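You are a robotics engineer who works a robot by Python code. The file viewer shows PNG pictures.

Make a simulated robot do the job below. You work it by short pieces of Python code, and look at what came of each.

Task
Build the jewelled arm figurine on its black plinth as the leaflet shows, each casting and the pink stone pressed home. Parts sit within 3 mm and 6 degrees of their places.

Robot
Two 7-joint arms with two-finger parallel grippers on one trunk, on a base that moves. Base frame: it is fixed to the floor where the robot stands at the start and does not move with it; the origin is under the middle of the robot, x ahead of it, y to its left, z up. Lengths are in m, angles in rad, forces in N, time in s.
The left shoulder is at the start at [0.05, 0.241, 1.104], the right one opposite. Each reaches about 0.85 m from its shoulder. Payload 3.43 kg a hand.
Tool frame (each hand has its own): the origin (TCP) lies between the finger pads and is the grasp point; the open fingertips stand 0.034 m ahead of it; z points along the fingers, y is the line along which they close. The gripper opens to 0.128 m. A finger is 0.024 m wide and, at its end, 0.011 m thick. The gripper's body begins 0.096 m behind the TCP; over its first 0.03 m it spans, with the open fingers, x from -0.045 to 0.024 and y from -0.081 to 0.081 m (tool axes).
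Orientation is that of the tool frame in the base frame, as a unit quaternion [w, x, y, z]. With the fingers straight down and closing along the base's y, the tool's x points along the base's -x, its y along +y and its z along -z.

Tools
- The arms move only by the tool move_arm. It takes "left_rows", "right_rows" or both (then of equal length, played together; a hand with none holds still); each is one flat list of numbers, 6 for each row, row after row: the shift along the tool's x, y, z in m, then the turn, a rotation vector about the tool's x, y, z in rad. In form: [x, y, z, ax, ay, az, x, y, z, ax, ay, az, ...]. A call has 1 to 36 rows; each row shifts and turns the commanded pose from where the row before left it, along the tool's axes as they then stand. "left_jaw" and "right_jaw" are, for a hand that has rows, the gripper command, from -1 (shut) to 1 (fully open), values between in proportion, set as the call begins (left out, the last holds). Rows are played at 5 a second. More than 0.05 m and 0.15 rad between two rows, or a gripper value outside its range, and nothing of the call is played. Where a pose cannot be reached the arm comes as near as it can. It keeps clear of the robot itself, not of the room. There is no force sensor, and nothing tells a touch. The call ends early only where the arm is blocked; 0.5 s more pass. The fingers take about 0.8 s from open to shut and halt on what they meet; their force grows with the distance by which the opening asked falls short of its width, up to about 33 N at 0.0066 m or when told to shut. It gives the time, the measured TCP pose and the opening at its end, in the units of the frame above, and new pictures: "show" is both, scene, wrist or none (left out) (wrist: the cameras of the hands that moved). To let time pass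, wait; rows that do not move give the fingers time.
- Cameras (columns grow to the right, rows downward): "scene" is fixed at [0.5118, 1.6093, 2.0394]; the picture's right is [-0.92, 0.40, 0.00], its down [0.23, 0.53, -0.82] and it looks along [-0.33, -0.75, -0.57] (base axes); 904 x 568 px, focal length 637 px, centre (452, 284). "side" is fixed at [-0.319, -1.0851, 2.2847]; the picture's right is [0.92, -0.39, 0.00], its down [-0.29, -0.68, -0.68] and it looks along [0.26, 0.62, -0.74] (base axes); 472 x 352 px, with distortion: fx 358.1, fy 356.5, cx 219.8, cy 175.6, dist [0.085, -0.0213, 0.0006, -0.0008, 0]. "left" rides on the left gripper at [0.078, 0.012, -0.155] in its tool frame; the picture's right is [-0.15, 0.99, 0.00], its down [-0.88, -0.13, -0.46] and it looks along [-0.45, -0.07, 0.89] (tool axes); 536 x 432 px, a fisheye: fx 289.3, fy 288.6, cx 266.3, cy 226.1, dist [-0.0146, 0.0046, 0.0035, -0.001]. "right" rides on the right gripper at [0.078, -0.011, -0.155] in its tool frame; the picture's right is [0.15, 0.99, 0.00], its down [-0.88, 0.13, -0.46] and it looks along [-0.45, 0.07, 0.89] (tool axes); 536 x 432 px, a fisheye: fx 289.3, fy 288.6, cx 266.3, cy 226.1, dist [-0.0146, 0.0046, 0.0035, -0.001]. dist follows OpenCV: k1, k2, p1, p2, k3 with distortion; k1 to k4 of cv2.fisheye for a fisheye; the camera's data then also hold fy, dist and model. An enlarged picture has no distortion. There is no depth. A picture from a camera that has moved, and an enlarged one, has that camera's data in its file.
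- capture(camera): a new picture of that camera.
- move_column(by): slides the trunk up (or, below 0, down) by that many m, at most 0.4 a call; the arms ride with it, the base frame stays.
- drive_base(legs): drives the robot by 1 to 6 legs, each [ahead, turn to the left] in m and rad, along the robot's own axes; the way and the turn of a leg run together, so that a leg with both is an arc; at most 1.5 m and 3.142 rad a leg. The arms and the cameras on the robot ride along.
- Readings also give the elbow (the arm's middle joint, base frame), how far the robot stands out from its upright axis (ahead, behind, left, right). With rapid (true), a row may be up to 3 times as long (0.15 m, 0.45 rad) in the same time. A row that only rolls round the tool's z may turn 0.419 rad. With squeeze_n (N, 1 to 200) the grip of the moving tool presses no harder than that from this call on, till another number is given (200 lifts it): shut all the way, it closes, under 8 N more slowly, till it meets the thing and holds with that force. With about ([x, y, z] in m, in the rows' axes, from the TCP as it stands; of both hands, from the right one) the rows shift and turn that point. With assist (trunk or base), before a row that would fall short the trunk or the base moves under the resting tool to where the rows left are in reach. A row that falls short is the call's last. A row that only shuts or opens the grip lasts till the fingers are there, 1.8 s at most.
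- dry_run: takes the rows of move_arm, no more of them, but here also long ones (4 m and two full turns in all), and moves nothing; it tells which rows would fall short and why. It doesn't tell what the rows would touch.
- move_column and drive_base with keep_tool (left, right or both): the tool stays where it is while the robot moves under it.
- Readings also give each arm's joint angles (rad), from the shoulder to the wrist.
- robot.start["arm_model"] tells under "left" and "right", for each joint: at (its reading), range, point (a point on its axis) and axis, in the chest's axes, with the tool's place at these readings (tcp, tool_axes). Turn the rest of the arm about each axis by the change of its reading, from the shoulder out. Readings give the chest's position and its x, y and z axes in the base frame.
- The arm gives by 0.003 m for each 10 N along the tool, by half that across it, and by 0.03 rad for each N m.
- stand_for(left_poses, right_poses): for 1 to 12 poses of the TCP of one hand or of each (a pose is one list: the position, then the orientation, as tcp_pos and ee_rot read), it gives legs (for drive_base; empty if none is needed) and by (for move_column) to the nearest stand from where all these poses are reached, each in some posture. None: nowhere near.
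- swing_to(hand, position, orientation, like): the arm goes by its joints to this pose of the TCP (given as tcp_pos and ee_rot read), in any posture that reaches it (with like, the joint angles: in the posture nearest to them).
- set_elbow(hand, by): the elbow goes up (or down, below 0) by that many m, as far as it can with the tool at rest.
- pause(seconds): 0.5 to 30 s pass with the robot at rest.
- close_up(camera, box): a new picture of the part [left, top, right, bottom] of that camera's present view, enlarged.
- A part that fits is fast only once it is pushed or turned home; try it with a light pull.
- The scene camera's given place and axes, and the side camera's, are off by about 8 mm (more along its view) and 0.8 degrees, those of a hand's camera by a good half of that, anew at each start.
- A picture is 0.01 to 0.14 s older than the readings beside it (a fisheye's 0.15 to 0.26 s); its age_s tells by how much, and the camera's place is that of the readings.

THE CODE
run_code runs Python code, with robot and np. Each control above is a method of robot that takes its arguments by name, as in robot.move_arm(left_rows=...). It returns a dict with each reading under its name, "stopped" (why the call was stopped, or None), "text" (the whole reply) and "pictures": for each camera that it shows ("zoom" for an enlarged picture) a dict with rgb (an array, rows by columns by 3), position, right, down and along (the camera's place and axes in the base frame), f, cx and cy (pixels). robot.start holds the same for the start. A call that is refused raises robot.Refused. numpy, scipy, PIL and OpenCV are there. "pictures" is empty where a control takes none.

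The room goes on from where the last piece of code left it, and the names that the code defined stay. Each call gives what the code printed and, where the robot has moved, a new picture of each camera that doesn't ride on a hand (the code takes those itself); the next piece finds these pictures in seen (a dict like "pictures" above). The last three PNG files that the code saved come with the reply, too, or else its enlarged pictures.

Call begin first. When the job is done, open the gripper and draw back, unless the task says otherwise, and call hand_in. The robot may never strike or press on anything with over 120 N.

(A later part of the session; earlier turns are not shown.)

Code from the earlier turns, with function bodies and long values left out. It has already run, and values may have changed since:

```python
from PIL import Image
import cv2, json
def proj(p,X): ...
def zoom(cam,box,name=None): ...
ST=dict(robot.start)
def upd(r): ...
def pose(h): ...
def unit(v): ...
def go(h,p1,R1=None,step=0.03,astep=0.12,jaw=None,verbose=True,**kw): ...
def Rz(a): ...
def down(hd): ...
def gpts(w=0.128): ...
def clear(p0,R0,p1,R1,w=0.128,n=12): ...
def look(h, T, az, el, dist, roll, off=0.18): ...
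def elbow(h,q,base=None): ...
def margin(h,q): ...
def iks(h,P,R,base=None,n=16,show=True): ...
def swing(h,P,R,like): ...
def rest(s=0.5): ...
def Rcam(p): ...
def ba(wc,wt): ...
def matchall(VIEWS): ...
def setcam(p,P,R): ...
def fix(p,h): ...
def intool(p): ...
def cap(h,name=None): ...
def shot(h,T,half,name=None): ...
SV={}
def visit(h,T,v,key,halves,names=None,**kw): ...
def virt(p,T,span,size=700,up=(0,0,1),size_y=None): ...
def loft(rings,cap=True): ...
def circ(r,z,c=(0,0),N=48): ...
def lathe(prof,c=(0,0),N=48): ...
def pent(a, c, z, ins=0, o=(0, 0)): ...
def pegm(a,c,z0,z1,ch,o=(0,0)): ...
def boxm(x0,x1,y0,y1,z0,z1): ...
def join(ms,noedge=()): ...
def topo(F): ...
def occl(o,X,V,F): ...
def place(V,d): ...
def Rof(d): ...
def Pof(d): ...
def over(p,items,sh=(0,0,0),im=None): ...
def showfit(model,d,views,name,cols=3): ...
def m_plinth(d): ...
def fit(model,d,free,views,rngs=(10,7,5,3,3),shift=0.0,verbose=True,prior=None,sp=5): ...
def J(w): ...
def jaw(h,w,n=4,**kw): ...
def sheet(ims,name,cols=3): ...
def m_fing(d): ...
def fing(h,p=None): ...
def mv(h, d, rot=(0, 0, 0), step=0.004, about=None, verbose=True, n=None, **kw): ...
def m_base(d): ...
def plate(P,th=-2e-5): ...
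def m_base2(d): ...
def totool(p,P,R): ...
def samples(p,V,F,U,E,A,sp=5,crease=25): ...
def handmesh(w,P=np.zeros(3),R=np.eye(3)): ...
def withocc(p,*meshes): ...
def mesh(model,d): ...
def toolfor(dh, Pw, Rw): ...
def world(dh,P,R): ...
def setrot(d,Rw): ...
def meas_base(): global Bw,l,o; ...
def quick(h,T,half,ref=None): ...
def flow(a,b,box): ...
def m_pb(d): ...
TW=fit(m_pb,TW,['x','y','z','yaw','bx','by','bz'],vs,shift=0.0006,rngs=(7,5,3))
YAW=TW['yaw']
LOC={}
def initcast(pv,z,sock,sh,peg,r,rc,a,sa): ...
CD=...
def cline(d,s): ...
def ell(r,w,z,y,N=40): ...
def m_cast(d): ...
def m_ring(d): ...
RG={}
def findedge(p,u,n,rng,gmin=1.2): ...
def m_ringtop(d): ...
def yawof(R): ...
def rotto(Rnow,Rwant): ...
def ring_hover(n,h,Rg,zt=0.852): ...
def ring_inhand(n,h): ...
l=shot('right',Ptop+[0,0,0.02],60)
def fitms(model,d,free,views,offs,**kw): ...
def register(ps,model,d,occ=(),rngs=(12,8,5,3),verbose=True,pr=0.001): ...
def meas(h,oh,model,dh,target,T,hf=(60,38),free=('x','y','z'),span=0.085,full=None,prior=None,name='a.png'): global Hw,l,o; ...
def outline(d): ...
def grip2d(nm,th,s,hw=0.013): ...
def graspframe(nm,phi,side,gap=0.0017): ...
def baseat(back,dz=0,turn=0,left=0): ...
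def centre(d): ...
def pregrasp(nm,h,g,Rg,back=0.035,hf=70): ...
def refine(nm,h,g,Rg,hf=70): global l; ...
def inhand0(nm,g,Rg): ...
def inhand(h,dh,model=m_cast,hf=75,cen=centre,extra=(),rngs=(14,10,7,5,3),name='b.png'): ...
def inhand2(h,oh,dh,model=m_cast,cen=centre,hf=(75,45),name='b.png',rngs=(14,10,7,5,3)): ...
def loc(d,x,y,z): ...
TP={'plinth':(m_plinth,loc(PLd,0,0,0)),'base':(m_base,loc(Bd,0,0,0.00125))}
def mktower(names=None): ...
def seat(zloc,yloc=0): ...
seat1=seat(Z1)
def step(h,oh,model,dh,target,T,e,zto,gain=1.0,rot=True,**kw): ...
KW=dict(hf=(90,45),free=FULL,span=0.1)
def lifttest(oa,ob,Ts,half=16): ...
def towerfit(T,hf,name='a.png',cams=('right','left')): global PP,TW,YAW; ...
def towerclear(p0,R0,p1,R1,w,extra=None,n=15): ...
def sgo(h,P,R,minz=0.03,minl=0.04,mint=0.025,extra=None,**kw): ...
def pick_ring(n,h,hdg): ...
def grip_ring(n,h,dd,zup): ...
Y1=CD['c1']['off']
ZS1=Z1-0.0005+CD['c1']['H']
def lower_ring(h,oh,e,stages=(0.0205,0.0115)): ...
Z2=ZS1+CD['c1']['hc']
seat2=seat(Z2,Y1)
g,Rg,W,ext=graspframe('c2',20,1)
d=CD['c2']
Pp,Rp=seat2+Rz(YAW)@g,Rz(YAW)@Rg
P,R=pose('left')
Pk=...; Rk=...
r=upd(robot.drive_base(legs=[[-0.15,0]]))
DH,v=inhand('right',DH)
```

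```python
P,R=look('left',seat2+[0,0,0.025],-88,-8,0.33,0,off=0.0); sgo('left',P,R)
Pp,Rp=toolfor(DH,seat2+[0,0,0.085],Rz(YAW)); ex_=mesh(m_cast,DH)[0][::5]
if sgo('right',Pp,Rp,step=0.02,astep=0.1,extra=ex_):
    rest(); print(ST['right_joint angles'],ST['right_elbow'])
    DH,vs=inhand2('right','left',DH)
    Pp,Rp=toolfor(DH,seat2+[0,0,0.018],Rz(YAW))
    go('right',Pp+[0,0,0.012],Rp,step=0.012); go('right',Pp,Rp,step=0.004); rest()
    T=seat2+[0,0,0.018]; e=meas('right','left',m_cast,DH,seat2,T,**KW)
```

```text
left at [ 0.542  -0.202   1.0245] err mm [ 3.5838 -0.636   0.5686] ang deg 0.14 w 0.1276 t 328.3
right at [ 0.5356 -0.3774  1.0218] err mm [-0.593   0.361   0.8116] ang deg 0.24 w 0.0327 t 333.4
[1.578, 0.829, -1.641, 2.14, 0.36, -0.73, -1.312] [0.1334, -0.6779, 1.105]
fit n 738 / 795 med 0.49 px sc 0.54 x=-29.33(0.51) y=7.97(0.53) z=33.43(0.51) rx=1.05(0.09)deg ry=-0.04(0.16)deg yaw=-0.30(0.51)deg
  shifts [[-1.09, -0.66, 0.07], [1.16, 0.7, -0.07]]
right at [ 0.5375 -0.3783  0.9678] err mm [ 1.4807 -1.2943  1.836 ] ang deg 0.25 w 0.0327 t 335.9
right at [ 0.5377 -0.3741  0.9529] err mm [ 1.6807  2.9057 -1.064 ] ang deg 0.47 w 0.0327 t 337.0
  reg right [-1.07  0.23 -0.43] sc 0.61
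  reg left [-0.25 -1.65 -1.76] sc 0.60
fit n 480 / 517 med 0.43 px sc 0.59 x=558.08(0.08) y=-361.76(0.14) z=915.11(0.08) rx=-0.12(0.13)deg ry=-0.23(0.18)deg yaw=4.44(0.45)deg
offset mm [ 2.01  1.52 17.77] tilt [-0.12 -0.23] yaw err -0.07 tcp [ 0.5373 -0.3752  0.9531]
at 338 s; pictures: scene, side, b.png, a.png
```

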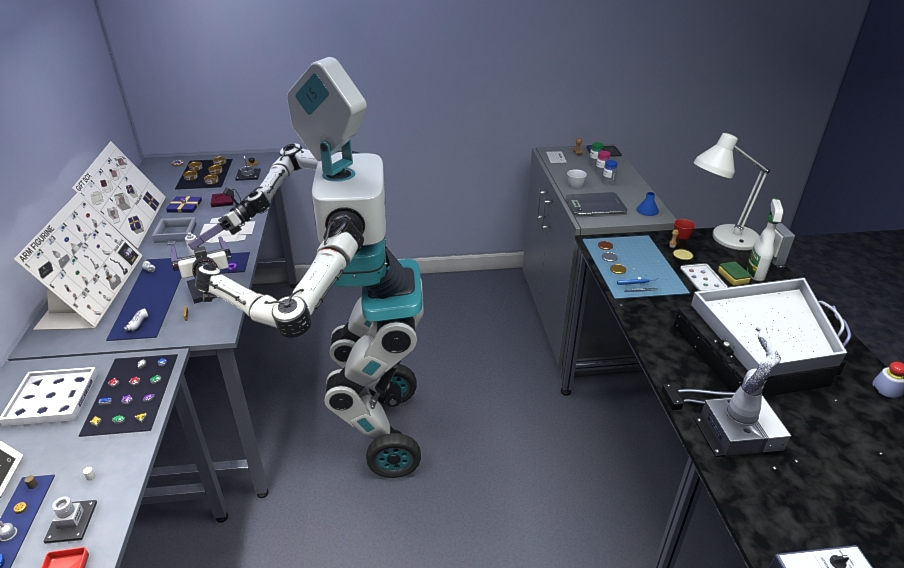

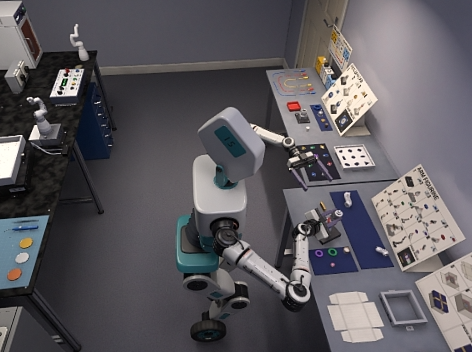

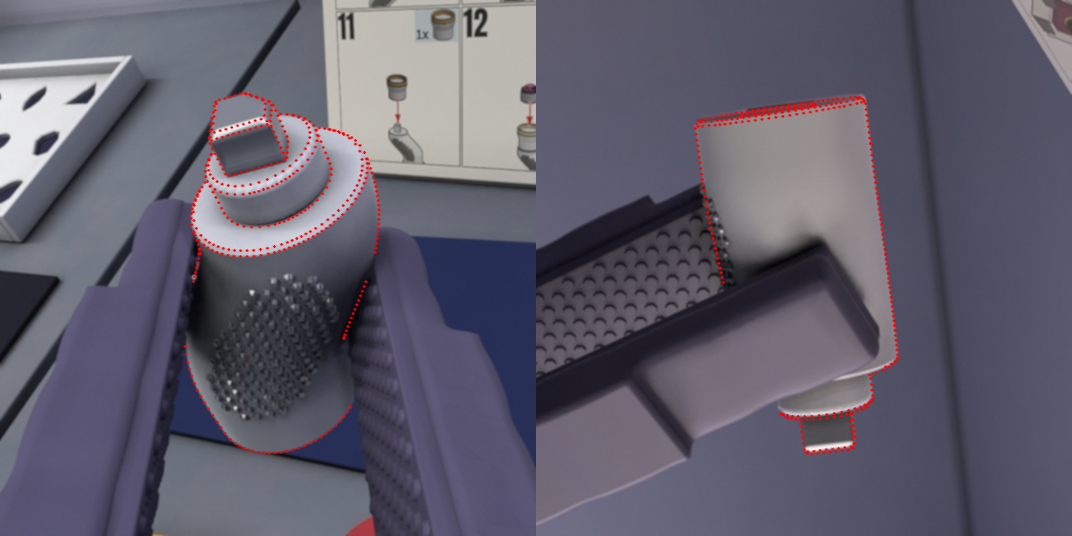

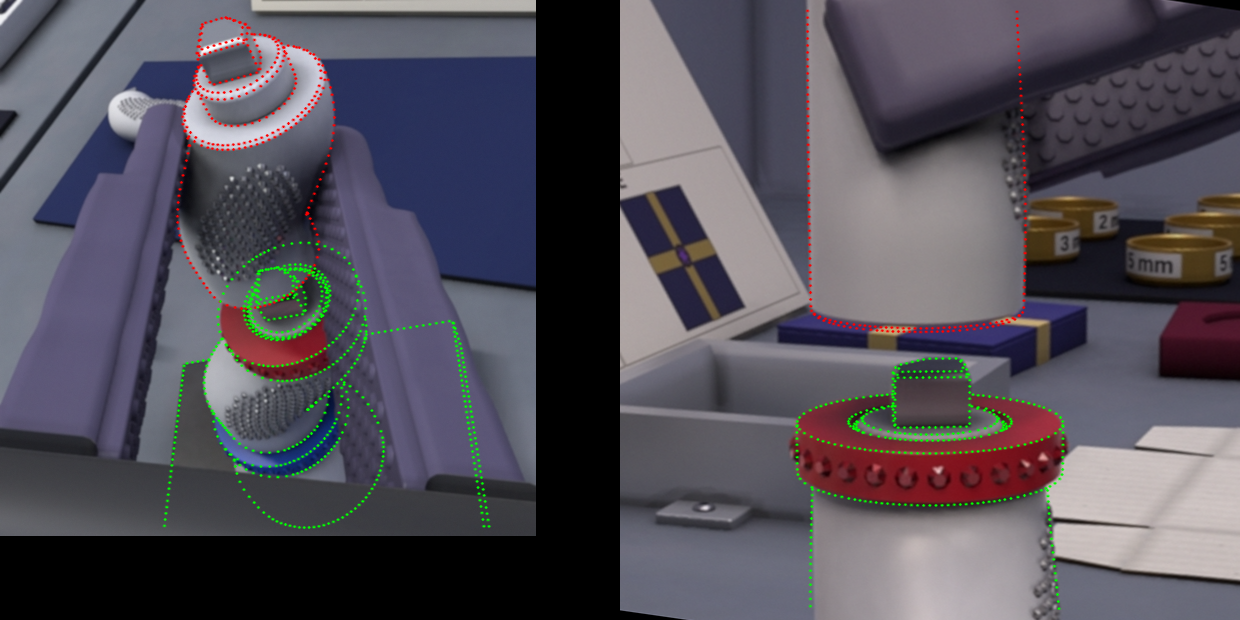

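```python
def insert(h,oh,model,dh,target,T,e,tol=0.0007,zh=0.0115,**KW):
    e=step(h,oh,model,dh,target,T,e,zh+0.001,gain=0.85,**KW)
    for k in range(4):
        if np.hypot(*e[:2])<tol: break
        e=step(h,oh,model,dh,target,T,e,zh,gain=0.7,rot=False,**KW)
    if np.hypot(*e[:2])<tol*1.4: e=step(h,oh,model,dh,target,T,e,0.005,gain=0.5,rot=False,**KW)
    return e
e=insert('right','left',m_cast,DH,seat2,T,e,**KW)
```

```text
right moved [-2.1 -3.4 -5.1] to [ 0.5356 -0.3775  0.9481] w 0.0327  t 338.5
  reg right [-0.87 -0.23 -0.83] sc 0.65
  reg left [-0.3  -1.16 -1.55] sc 0.61
fit n 556 / 571 med 0.59 px sc 0.61 x=556.06(0.08) y=-362.96(0.15) z=911.08(0.05) rx=0.24(0.13)deg ry=-0.16(0.16)deg yaw=4.33(0.45)deg
offset mm [-0.02  0.33 13.74] tilt [ 0.24 -0.16] yaw err -0.18 tcp [ 0.5358 -0.377   0.9482]
right moved [ 0.5  0.  -7.7] to [ 0.5362 -0.3776  0.9407] w 0.0327  t 340.2
  reg right [-0.61 -0.52 -0.15] sc 0.67
  reg left [-0.29 -2.1  -1.67] sc 0.55
fit n 611 / 633 med 0.57 px sc 0.59 x=556.41(0.09) y=-363.40(0.14) z=901.66(0.05) rx=0.08(0.13)deg ry=-0.02(0.16)deg yaw=4.41(0.44)deg
offset mm [ 0.33 -0.11  4.33] tilt [ 0.08 -0.02] yaw err -0.09 tcp [ 0.536  -0.3778  0.9401]
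at 341 s; pictures: scene, side, a.png
```

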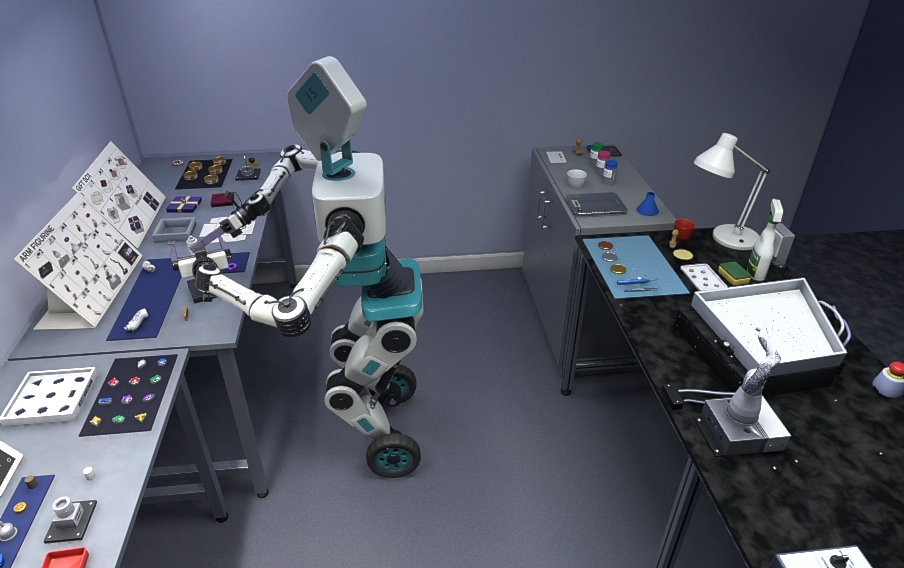

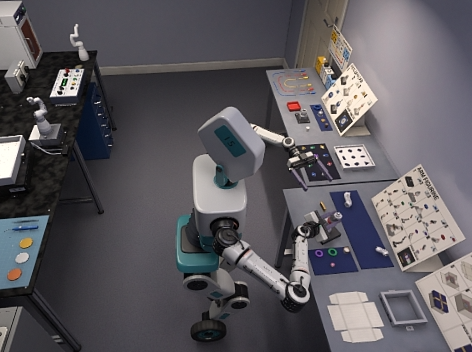

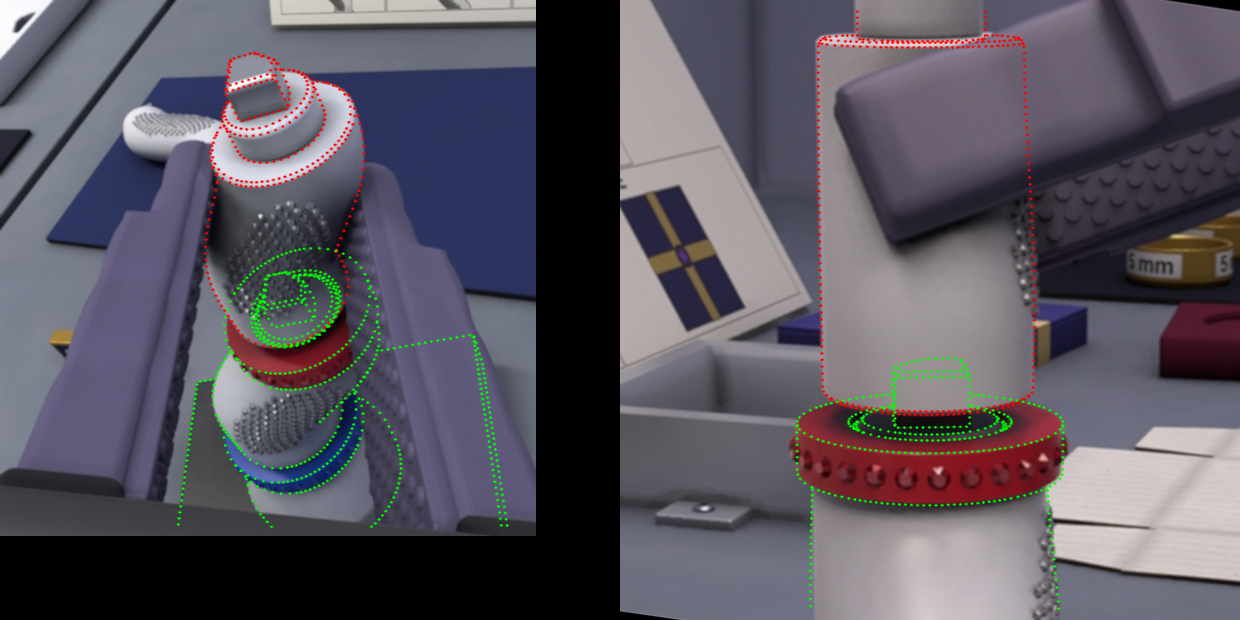

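```python
def press(h,oh,model,dh,target,T,e,over_=(0.0018,0.0018),**KW):
    z0=e[2]; tot=0
    for dz in (max(e[2],0)+0.0003,)+tuple(over_):
        mv(h,[0,0,-dz],step=0.001); tot+=dz; rest(); e=meas(h,oh,model,dh,target,T,**KW)
    ov=tot-(z0-e[2]); print('overtravel mm %.1f'%(ov*1000)); return e,ov
e,ov=press('right','left',m_cast,DH,seat2,T,e,**KW)
if abs(e[2])<0.0009:
    oa=shot('left',seat2-[0,0,0.005],55)
    mv('right',[0,0,ov],step=0.001); mv('right',[0,0,0.003],step=0.001); rest(); ob=shot('left',seat2-[0,0,0.005],55)
    lifttest(oa,ob,{'part':seat2+[0,0.008,0.036],'ring':seat2+[0,0.02,-0.005],'ring below':seat1+[0,0.02,-0.002]})
    sheet([virt(p,seat2,0.13,600)['rgb'] for p in(oa,ob)],'b.png')
```

```text
right moved [-0.4  0.4 -5.3] to [ 0.5358 -0.3771  0.9354] w 0.0327  t 342.2
  reg right [-0.46 -0.36 -0.33] sc 0.66
  reg left [-0.4  -1.64 -1.48] sc 0.55
fit n 630 / 645 med 0.53 px sc 0.62 x=556.31(0.08) y=-363.17(0.14) z=897.07(0.05) rx=0.31(0.13)deg ry=-0.27(0.15)deg yaw=4.43(0.43)deg
offset mm [ 0.23  0.12 -0.27] tilt [ 0.31 -0.27] yaw err -0.08 tcp [ 0.5357 -0.3776  0.9353]
right moved [-0.1  0.   0. ] to [ 0.5357 -0.3772  0.9354] w 0.0327  t 343.1
  reg right [-0.6  -0.36 -0.35] sc 0.65
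  reg left [-0.36 -1.73 -1.45] sc 0.55
fit n 628 / 644 med 0.52 px sc 0.62 x=556.29(0.08) y=-363.28(0.14) z=897.07(0.05) rx=0.33(0.13)deg ry=-0.23(0.15)deg yaw=4.45(0.42)deg
offset mm [ 0.21  0.01 -0.27] tilt [ 0.33 -0.23] yaw err -0.06 tcp [ 0.5356 -0.3778  0.9353]
right moved [0.1 0.1 0. ] to [ 0.5358 -0.3772  0.9354] w 0.0327  t 344.2
  reg right [-0.56 -0.39 -0.21] sc 0.65
  reg left [-0.52 -1.36 -1.  ] sc 0.55
fit n 624 / 645 med 0.57 px sc 0.60 x=556.34(0.08) y=-363.23(0.14) z=897.08(0.05) rx=0.39(0.13)deg ry=-0.30(0.15)deg yaw=4.49(0.43)deg
offset mm [ 0.26  0.06 -0.26] tilt [ 0.39 -0.3 ] yaw err -0.02 tcp [ 0.5357 -0.3778  0.9353]
overtravel mm 3.6
right moved [0. 0. 0.] to [ 0.5358 -0.3773  0.9354] w 0.0327  t 345.7
right moved [0.3 0.1 0.2] to [ 0.5361 -0.3772  0.9356] w 0.0327  t 346.6
part up 0.25 mm (c 1.00); ring up 0.34 mm (c 0.96); ring below up 0.43 mm (c 0.99)
at 347 s; pictures: scene, side, a.png, b.png
```

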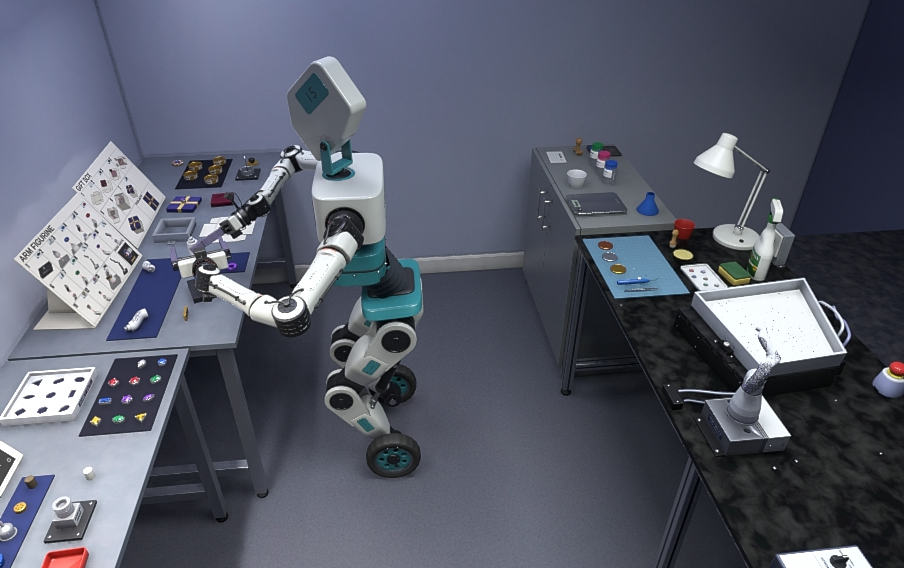

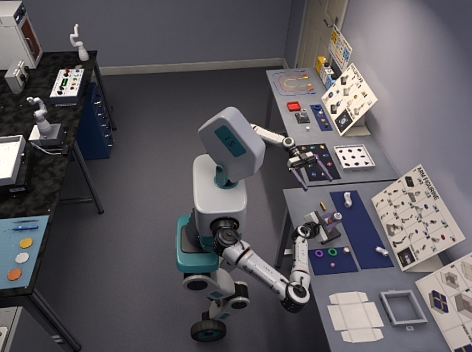

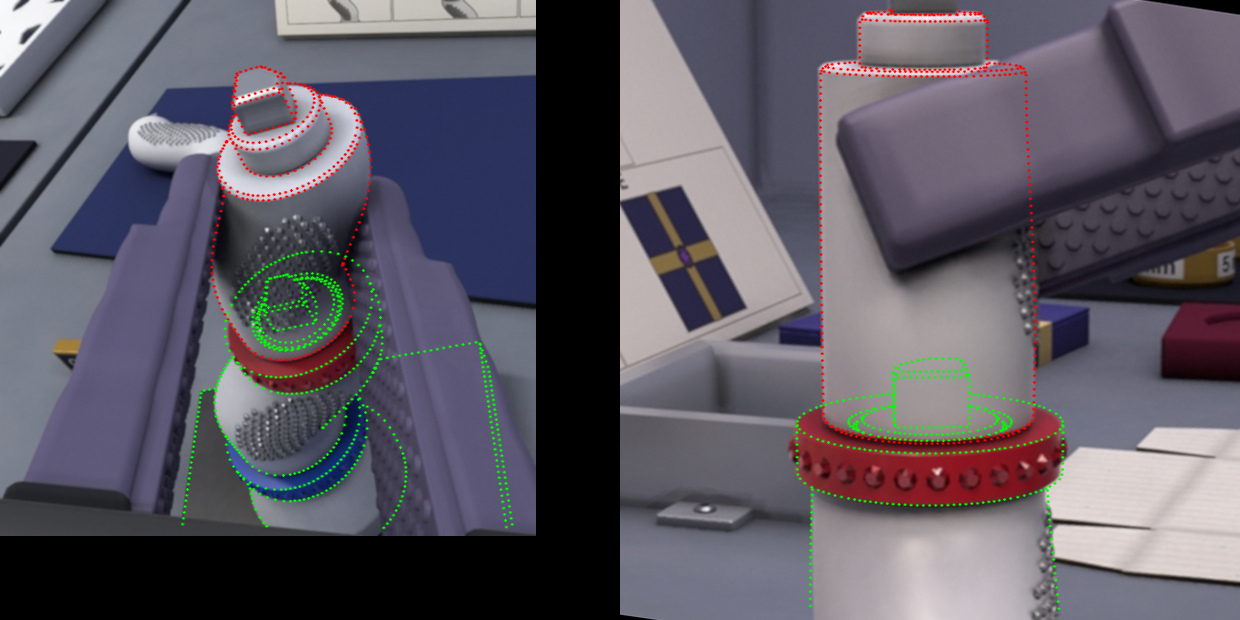

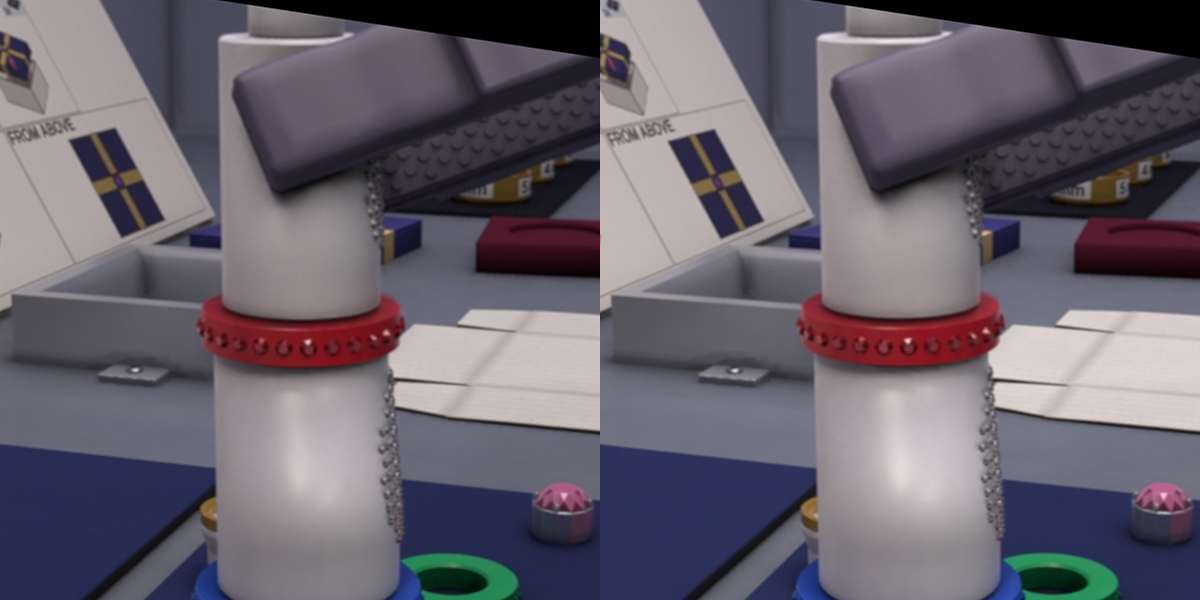

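```python
mv('right',[0,0,0.0015],step=0.001); rest(); ob=shot('left',seat2-[0,0,0.005],55)
lifttest(oa,ob,{'part':seat2+[0,0.008,0.036],'ring':seat2+[0,0.02,-0.005],'ring below':seat1+[0,0.02,-0.002]})
mv('right',[0,0,-0.0045],step=0.001); rest()
jaw('right',0.047,n=5)
P,R=pose('right'); mv('right',-R[:,2]*0.02,step=0.004); mv('right',-R[:,2]*0.05,step=0.012); rest()
TP['c2']=(m_cast,loc(CD['c2'],0,Y1,Z2-0.0003)); TOWER=mktower()
vs=towerfit(seat(0.11,Y1),(85,70))
```

```text
right moved [0.1 0.2 6.9] to [ 0.5365 -0.3775  0.9423] w 0.0327  t 347.7
part up 5.88 mm (c 1.00); ring up 0.24 mm (c 0.98); ring below up 0.47 mm (c 0.98)
right moved [-0.5  1.1 -4.3] to [ 0.5358 -0.3779  0.935 ] w 0.0327  t 349.4
jaw right 0.0469 None 351.3
right moved [-18.8  -4.9   7.8] to [ 0.517  -0.3828  0.9425] w 0.0469  t 352.8
right moved [-45.5  -9.6  15.6] to [ 0.4715 -0.3924  0.9581] w 0.0469  t 354.2
fit n 1126 / 1159 med 0.56 px sc 0.67 x=552.96(0.43) y=-342.52(0.44) z=799.62(0.18) yaw=4.61(0.18)deg
  shifts [[-0.56, 0.19, -1.03], [0.54, -0.21, -0.62]]
at 355 s; pictures: scene, side, a.png
```

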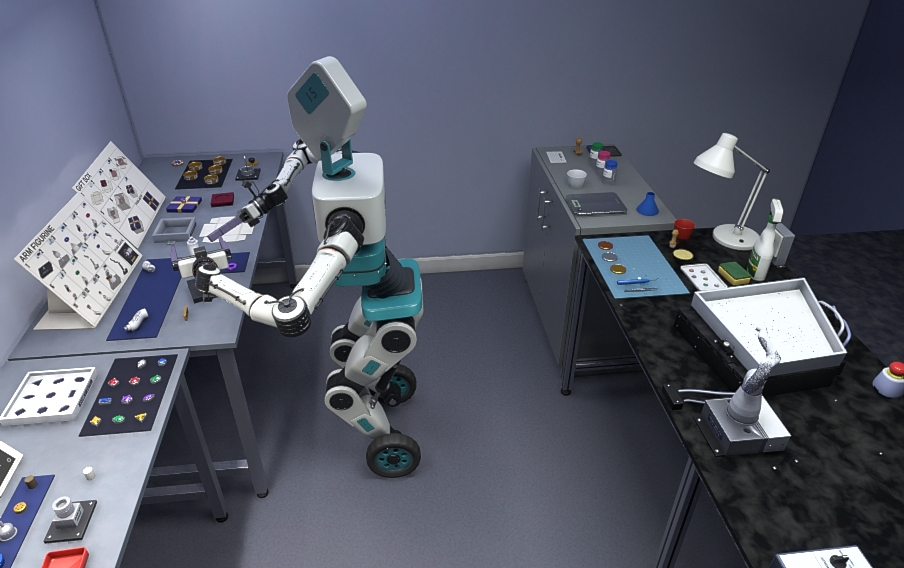

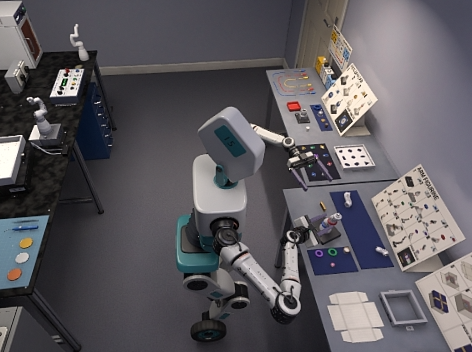

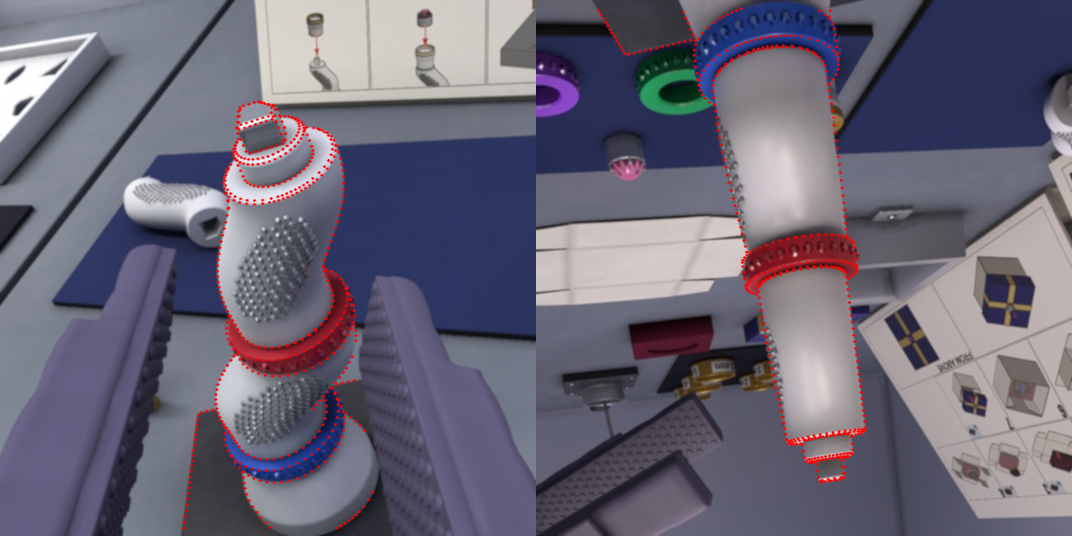

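```python
seat2=seat(Z2,Y1); T=seat2+[0,0,0.018]
def regrip_err(h,dh,model=m_cast,hf=80):
    p=shot(h,T+[0,0,0.015],hf); v=withocc(p,handmesh(ST[h+'_width'],p['P'],p['R']))
    f=fit(TOWER,TW,['x','y','z'],[v],rngs=(14,10,7,5,3),prior=dict(x=0.001,y=0.001,z=0.001)); s=Pof(f)-Pof(TW)
    Pp,Rp=toolfor(dh,seat2-[0,0,0.0003]+s,Rz(YAW)); print('to go',((Pp-p['P'])*1000).round(1),'tool',((Pp-p['P'])@p['R']*1000).round(1),np.degrees(rotto(p['R'],Rp)).round(2))
    Image.fromarray(over(p,[(TOWER,f),fing(h,p)])).save('a.png'); return Pp-p['P'],rotto(p['R'],Rp),Rp
dd,rv,Rp=regrip_err('right',DH)
mv('right',dd-Rp[:,2]*0.025,rot=rv,step=0.008); rest()
dd,rv,Rp=regrip_err('right',DH)
mv('right',dd,rot=rv,step=0.004); rest()
dd,rv,Rp=regrip_err('right',DH)
```

```text
fit n 548 / 578 med 0.53 px sc 0.68 x=552.65(0.21) y=-342.23(0.10) z=798.41(0.18)
to go [ 63.4  15.  -23.8] tool [-1.5  2.2 69.3] [-0.1  -0.47  0.34]
right moved [ 42.    7.6 -16. ] to [ 0.5135 -0.3847  0.942 ] w 0.0469  t 356.2
fit n 652 / 668 med 0.43 px sc 0.67 x=554.15(0.16) y=-342.39(0.08) z=799.42(0.14)
to go [22.5  7.  -6.5] tool [ 0.3 -1.4 24.4] [ 0.19  0.11 -0.21]
right moved [22.1  6.5 -6.9] to [ 0.5353 -0.3782  0.9351] w 0.0469  t 358.4
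fit n 678 / 698 med 0.44 px sc 0.62 x=553.46(0.13) y=-342.06(0.07) z=798.58(0.12)
to go [ 0.2 -0.1  0.2] tool [ 0.3 -0.   0.1] [-0.29  0.14  0.33]
at 359 s; pictures: scene, side, a.png
```

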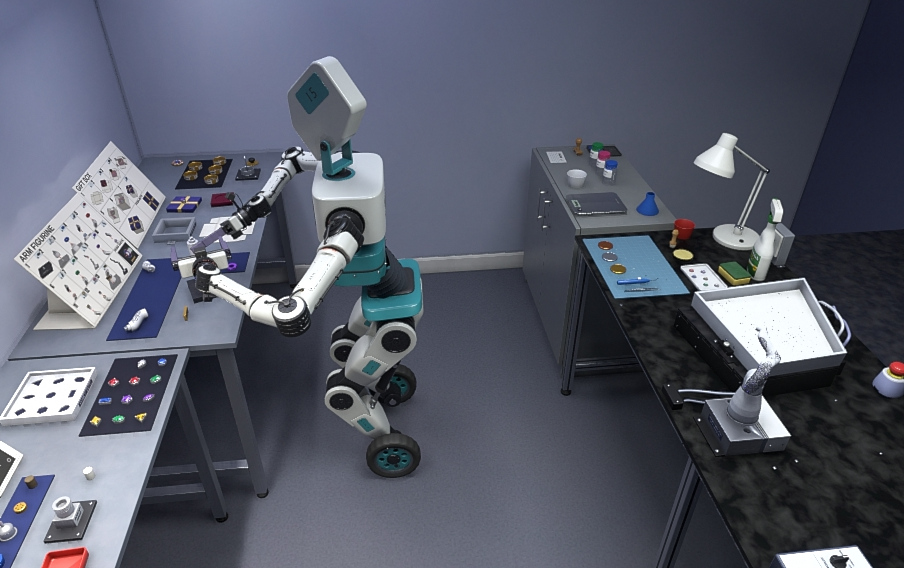

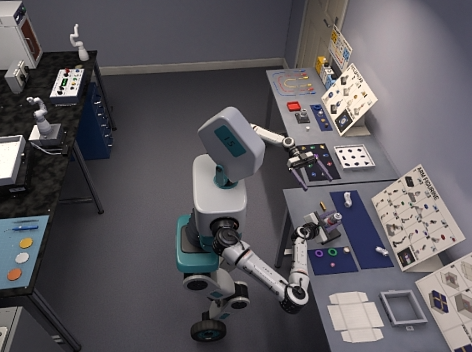

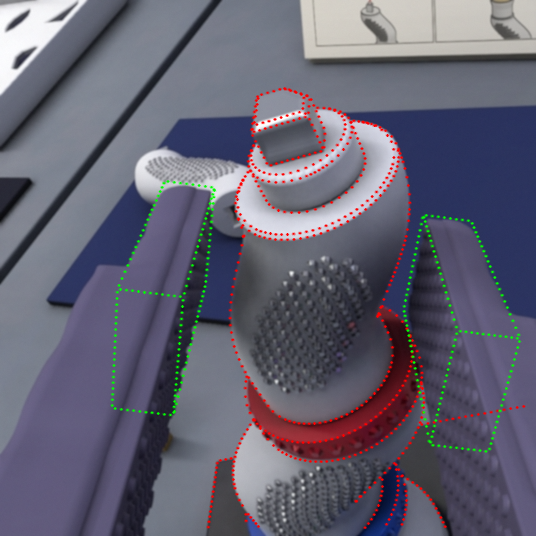

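```python
def track(oa,ob,Ts,half=16,pr=True):
    out={}
    for n,X in Ts.items():
        u,v=proj(oa,X)[0].round().astype(int); f=flow(oa,ob,[max(u-half*2,8),max(v-half,8),u+half*2,v+half])
        rt=unit(np.cross(np.array(X)-oa['position'],[0,0,1])); A=np.stack([(proj(oa,np.array(X)+w*0.001)-proj(oa,X))[0] for w in(rt,np.array([0,0,1.]))],1)
        out[n]=np.r_[np.linalg.solve(A,f[:2]),f[2]]
    if pr: print('   '+'; '.join('%s side %.2f up %.2f (%.2f)'%(n,*v) for n,v in out.items()))
    return out
def reshot(p):
    return fix(zoom(p['cam'],p['box']),p['cam'])
def shotbox(h,T,half):
    p=cap(h); u,v=proj(p,T)[0]; box=[round(u-half),round(v-half),round(u+half),round(v+half)]
    q=fix(zoom(h,box),h); q['box']=box; return q
oa=shotbox('left',seat2+[0,0,0.02],52)
TS={'part top':seat(Z2+CD['c2']['H']+0.017,Y1+CD['c2']['off']),'part foot':seat2+[0.014,0.008,0.002],'ring':seat2+[0,0.02,-0.005],'below':seat2+[-0.017,0.008,-0.025]}
jaw('right',0.0,n=8,squeeze_n=7); jaw('right',0.0,n=4,squeeze_n=200); rest(); track(oa,reshot(oa),TS)
for k in range(5):
    mv('right',[0,0,-0.001],step=0.001); rest(); ob=reshot(oa); track(oa,ob,TS)
im=ob['rgb'].copy()
for X in TS.values():
    u,v=proj(oa,X)[0].round().astype(int); cv2.rectangle(im,(u-32,v-16),(u+32,v+16),(0,255,0))
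sheet([oa['rgb'],im],'a.png')
```

```text
jaw right 0.0332 None 362.3
jaw right 0.0329 None 363.2
   part top side -0.15 up 0.07 (0.99); part foot side -0.01 up 0.01 (1.00); ring side 0.02 up 0.01 (0.97); below side -0.02 up 0.01 (1.00)
right moved [0. 0. 0.] to [ 0.5349 -0.378   0.935 ] w 0.0328  t 364.4
   part top side -0.18 up -0.05 (0.99); part foot side -0.30 up -0.12 (1.00); ring side -0.31 up -0.12 (0.96); below side -0.34 up -0.03 (0.98)
right moved [0. 0. 0.] to [ 0.5349 -0.378   0.935 ] w 0.0328  t 365.4
   part top side -0.42 up -0.14 (0.99); part foot side -0.33 up -0.22 (1.00); ring side -0.28 up -0.22 (0.97); below side -0.27 up -0.11 (0.98)
right moved [-0.1 -0.1 -0.1] to [ 0.5348 -0.3781  0.9349] w 0.0328  t 366.4
   part top side -0.24 up -0.22 (0.99); part foot side -0.24 up -0.18 (1.00); ring side -0.23 up -0.17 (0.97); below side -0.26 up -0.12 (0.98)
right moved [-0.5  0.3 -1.1] to [ 0.5343 -0.3778  0.9338] w 0.0328  t 367.4
   part top side -0.10 up -0.18 (0.99); part foot side -0.08 up -0.18 (1.00); ring side -0.10 up -0.16 (0.96); below side -0.15 up -0.14 (0.98)
right moved [0. 0. 0.] to [ 0.5343 -0.3778  0.9338] w 0.0328  t 368.5
   part top side -0.02 up -0.27 (1.00); part foot side -0.16 up -0.24 (1.00); ring side -0.13 up -0.22 (0.95); below side -0.20 up -0.16 (0.99)
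at 369 s; pictures: scene, side, a.png
```

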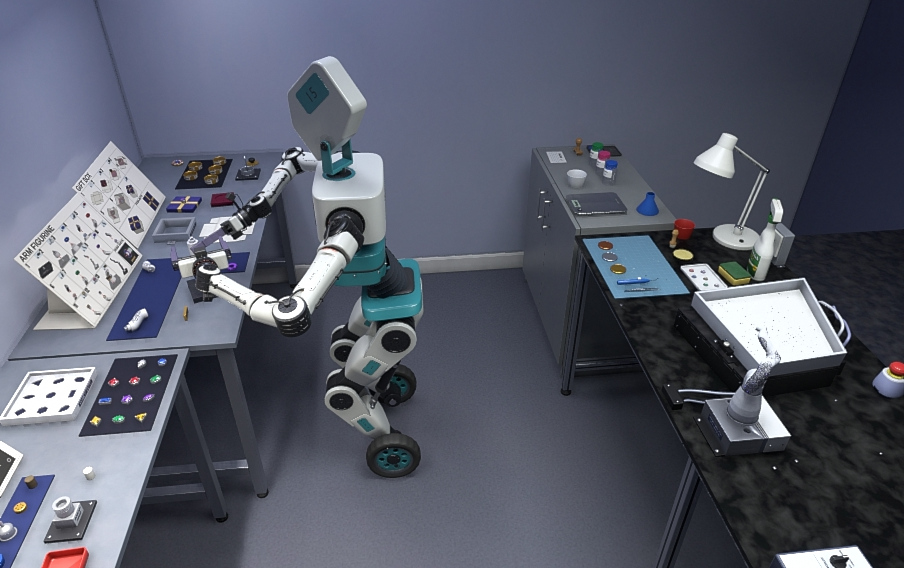

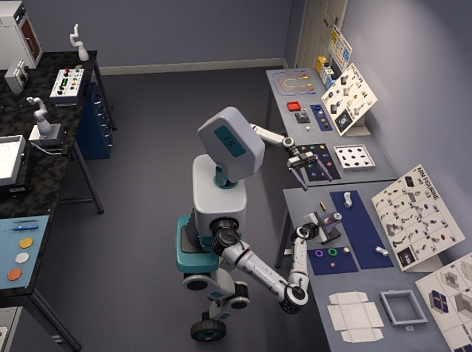

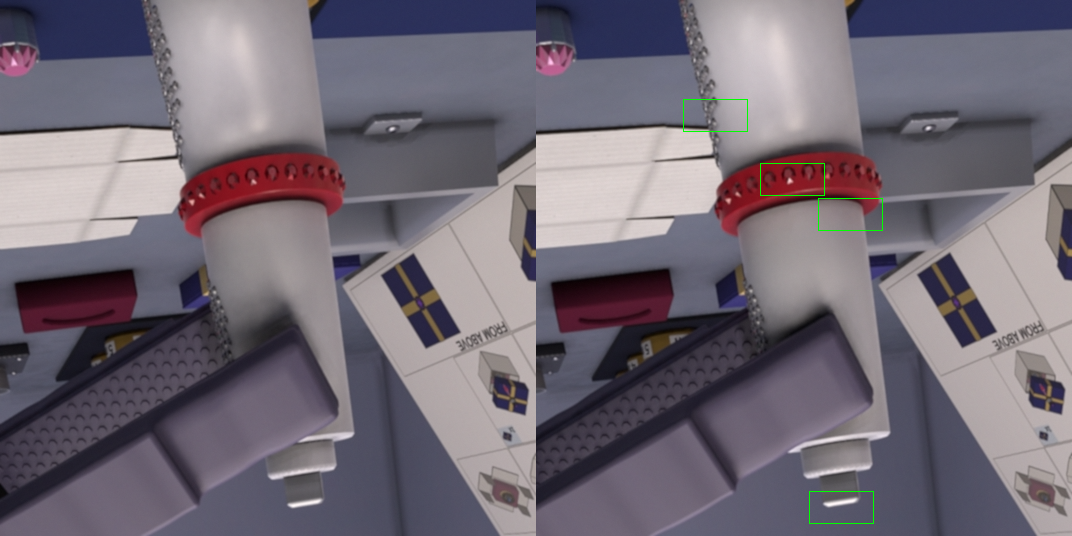

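```python
for dz in(0.003,0.002,0.001,0.001,0.0005):
    mv('right',[0,0,dz],step=0.001); rest(); ob=reshot(oa); t_=track(oa,ob,TS)
    if t_['part top'][1]>0.8: break
```

```text
right moved [0.1 0.  0. ] to [ 0.5344 -0.3778  0.9338] w 0.0328  t 369.9
   part top side -0.02 up -0.18 (0.98); part foot side 0.12 up -0.22 (1.00); ring side 0.12 up -0.18 (0.94); below side 0.09 up -0.15 (0.98)
right moved [0.1 0.  0.1] to [ 0.5344 -0.3777  0.9339] w 0.0328  t 371.1
   part top side 0.10 up 0.05 (0.99); part foot side 0.21 up -0.01 (1.00); ring side 0.23 up -0.01 (0.97); below side 0.18 up -0.04 (0.99)
right moved [0.1 0.1 0.1] to [ 0.5345 -0.3776  0.934 ] w 0.0328  t 372.1
   part top side 0.29 up 0.24 (1.00); part foot side 0.22 up 0.11 (1.00); ring side 0.31 up 0.09 (0.96); below side 0.28 up 0.03 (0.99)
right moved [0.2 0.  0. ] to [ 0.5347 -0.3776  0.934 ] w 0.0328  t 373.1
   part top side -0.17 up 0.36 (0.99); part foot side 0.07 up 0.23 (1.00); ring side 0.14 up 0.22 (0.95); below side 0.10 up 0.15 (0.99)
right moved [0.  0.1 0.2] to [ 0.5348 -0.3773  0.9348] w 0.0328  t 374.0
   part top side 0.10 up 1.12 (0.99); part foot side 0.31 up 0.74 (0.99); ring side 0.36 up 0.73 (0.96); below side 0.32 up 0.21 (0.95)
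at 375 s; pictures: scene, side, 829_zoom.png, 832_zoom.png, 835_zoom.png
```

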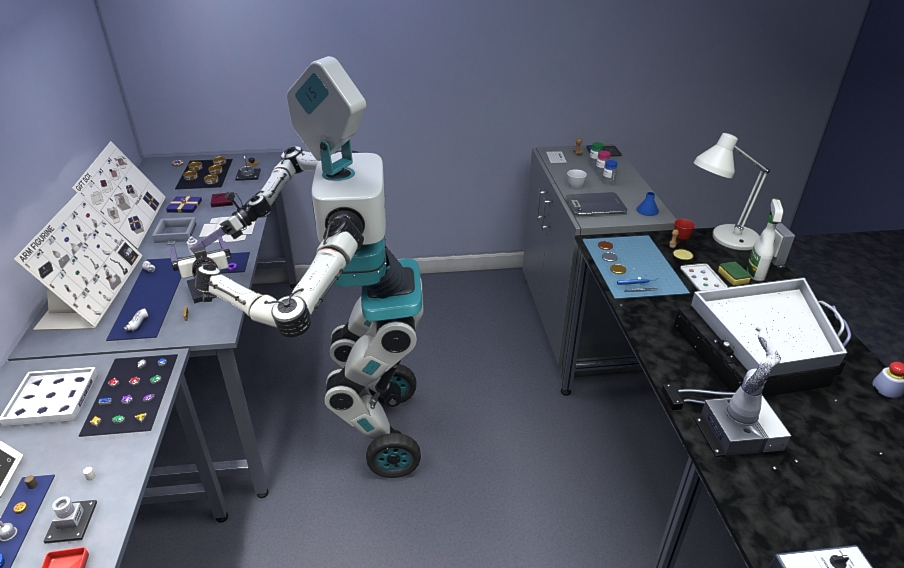

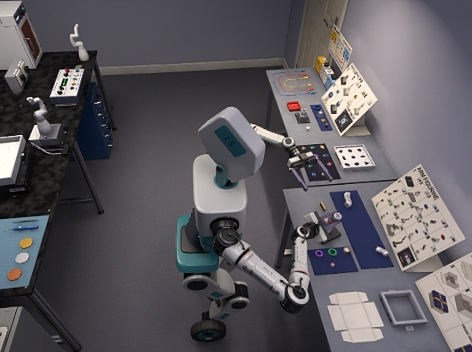

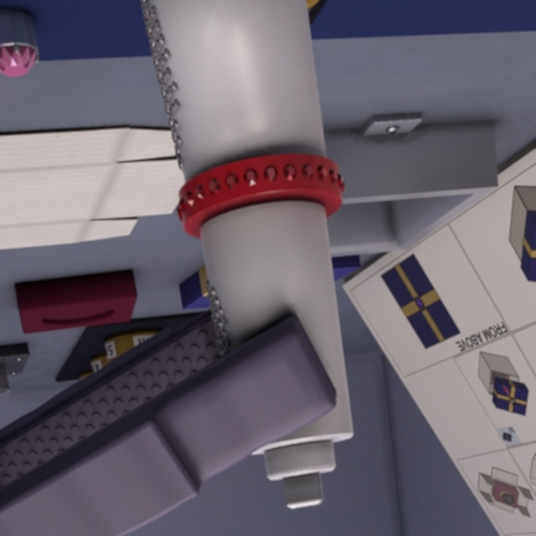

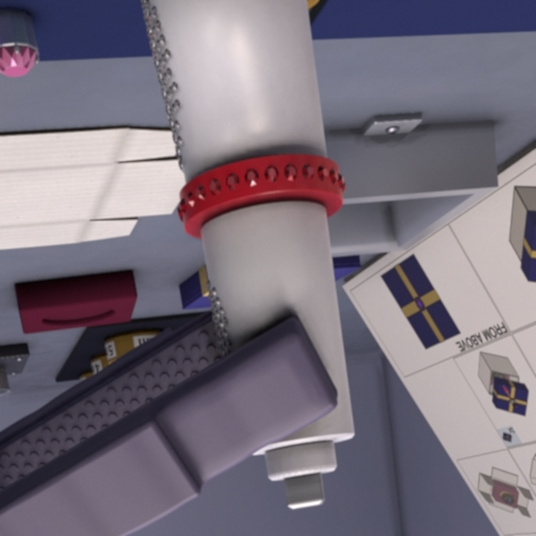

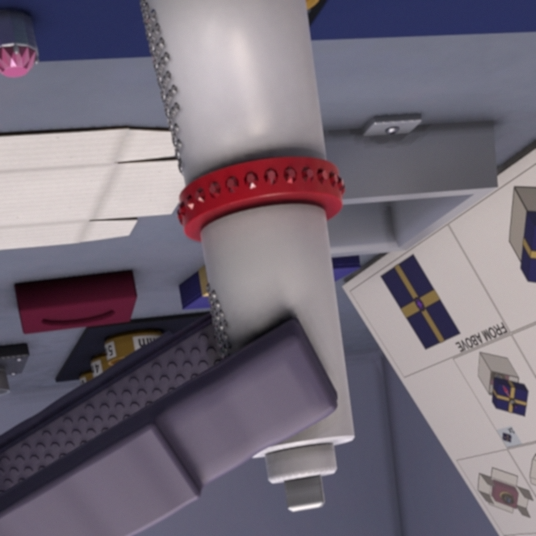

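```python
mv('right',[0,0,-0.0025],step=0.001); mv('right',[0,0,-0.004],step=0.001); rest(); ob=reshot(oa); track(oa,ob,TS)
mv('right',[0,0,0.0035],step=0.001); rest(); ob=reshot(oa); track(oa,ob,TS)
jaw('right',0.047,n=5); rest(); ob=reshot(oa); track(oa,ob,TS)
P,R=pose('right'); mv('right',-R[:,2]*0.02,step=0.004); mv('right',-R[:,2]*0.05,step=0.012); rest()
vs=towerfit(seat(0.11,Y1),(85,70))
d=dict(RG['green']); d.update(x=LOC['green'][0],y=LOC['green'][1],z=0.7843,h=0.0085,ri=0.011,ro=0.0196); vv=[SV['green_t'],SV['green_o']]
d=fitms(m_ringtop,d,['x','y'],vv,[(0,0,0),(0.001,0,0),(0,0.001,0),(0.001,0.001,0),(-0.001,0,0),(0,-0.001,0)],shift=0.0005,rngs=(10,7,5))
RG['green']=fit(m_ringtop,d,['x','y','z','ri','ro'],vv,shift=0.0005,rngs=(6,4,3)); showfit(m_ringtop,RG['green'],vv,'b.png')
```

```text
right moved [-0.5 -0.6 -0.4] to [ 0.535  -0.3782  0.935 ] w 0.0328  t 375.2
right moved [-0.3 -0.1 -0.2] to [ 0.5347 -0.3783  0.9348] w 0.0328  t 376.3
   part top side -0.74 up -0.16 (1.00); part foot side -0.69 up -0.23 (0.99); ring side -0.57 up -0.23 (0.95); below side -0.60 up -0.12 (0.99)
right moved [0.1 0.  0. ] to [ 0.5348 -0.3783  0.9348] w 0.0328  t 377.7
   part top side -0.63 up -0.12 (0.99); part foot side -0.34 up -0.22 (1.00); ring side -0.24 up -0.21 (0.97); below side -0.25 up -0.11 (0.98)
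jaw right 0.0468 None 379.8
   part top side -0.03 up -0.10 (0.98); part foot side -0.26 up -0.05 (1.00); ring side -0.17 up -0.05 (0.96); below side -0.21 up -0.07 (0.98)
right moved [-18.8  -4.3   4.5] to [ 0.5161 -0.3821  0.9401] w 0.0468  t 381.6
right moved [-48.  -10.5  14.4] to [ 0.4681 -0.3926  0.9545] w 0.0468  t 383.1
fit n 1128 / 1161 med 0.55 px sc 0.68 x=552.98(0.43) y=-343.08(0.44) z=799.71(0.18) yaw=4.84(0.18)deg
  shifts [[-0.34, 0.78, -0.66], [0.34, -0.78, -0.17]]
fit n 801 / 805 med 0.27 px sc 0.86 x=513.77(0.48) y=-457.69(0.54) z=784.30(0.80) ri=11.01(0.04) ro=19.64(0.06)
  shifts [[-0.22, 0.22, -0.18], [0.23, -0.22, 0.18]]
at 384 s; pictures: scene, side, a.png, b.png
```

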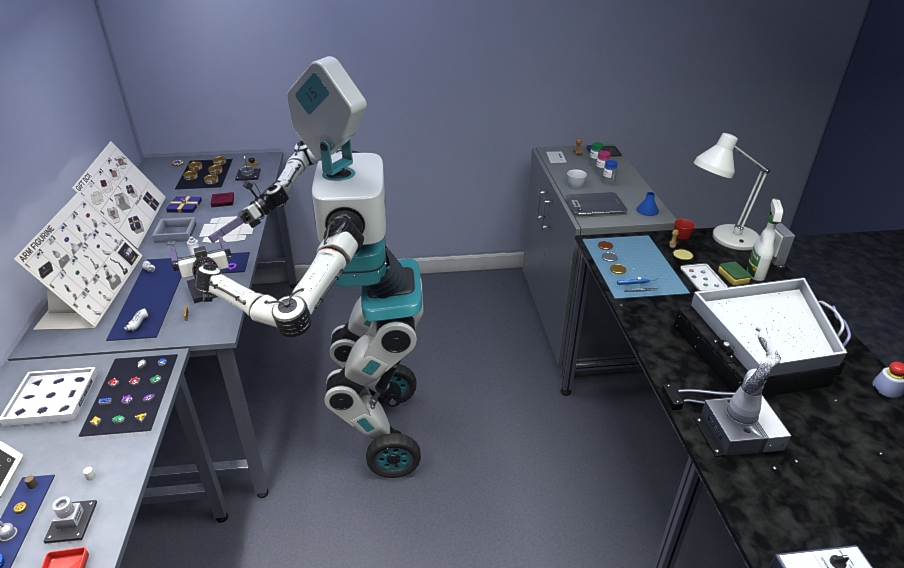

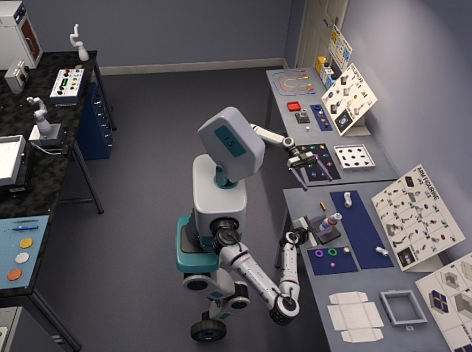

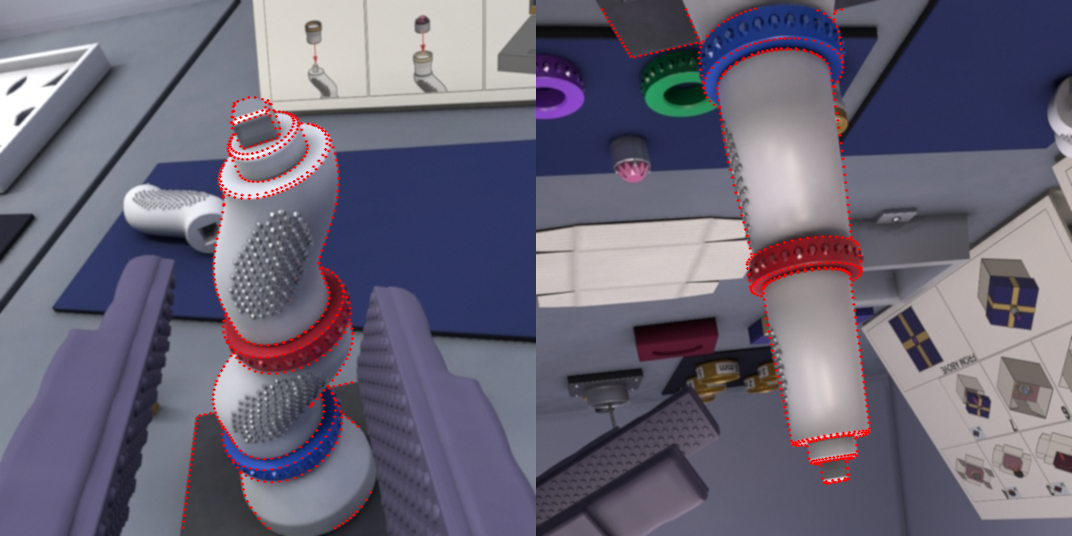

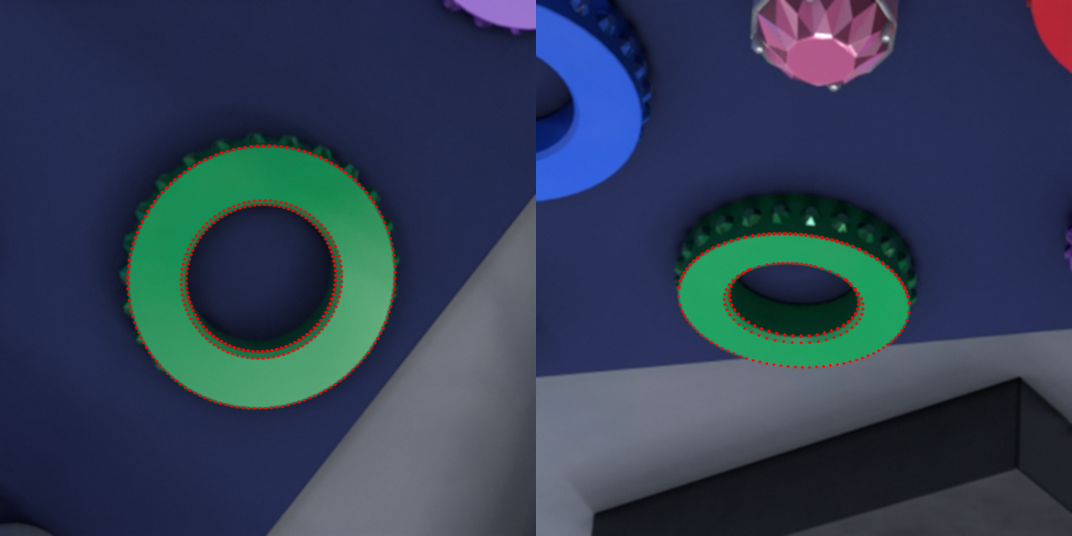

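```python
P,R=pose('right'); ok=sgo('right',[0.43,-0.45,1.0],R,mint=0.02)
if ok and sgo('right',[0.46,-0.47,0.95],down(np.radians(10)),jaw=J(0.051)):
    rest(); P,R=pose('right'); X=P-R[:,2]*0.13
    o=shot('left',X,105); v=virt(o,X,0.36,800); im=v['rgb'].copy()
    for q in proj(v,gpts(0.051)@R.T+P): cv2.circle(im,(int(q[0]),int(q[1])),2,(0,255,0),-1)
    Image.fromarray(im).save('a.png')
    for hdg in(40,50,60,70):
        Pb=Pof(RG['green'])+[0,0,0.0352]; Rg=down(np.radians(hdg)); print(hdg,towerclear(Pb+[0,0,0.15],Rg,Pb,Rg,0.051))
```

```text
right at [ 0.4303 -0.4522  1.0022] err mm [ 0.3 -2.2  2.2] ang deg 0.00 w 0.0468 t 385.3
right at [ 0.4612 -0.4704  0.9487] err mm [ 1.2 -0.4 -1.3] ang deg 0.31 w 0.0506 t 390.6
40 0.015
50 0.019
60 0.024
70 0.025
at 391 s; pictures: scene, side, a.png
```

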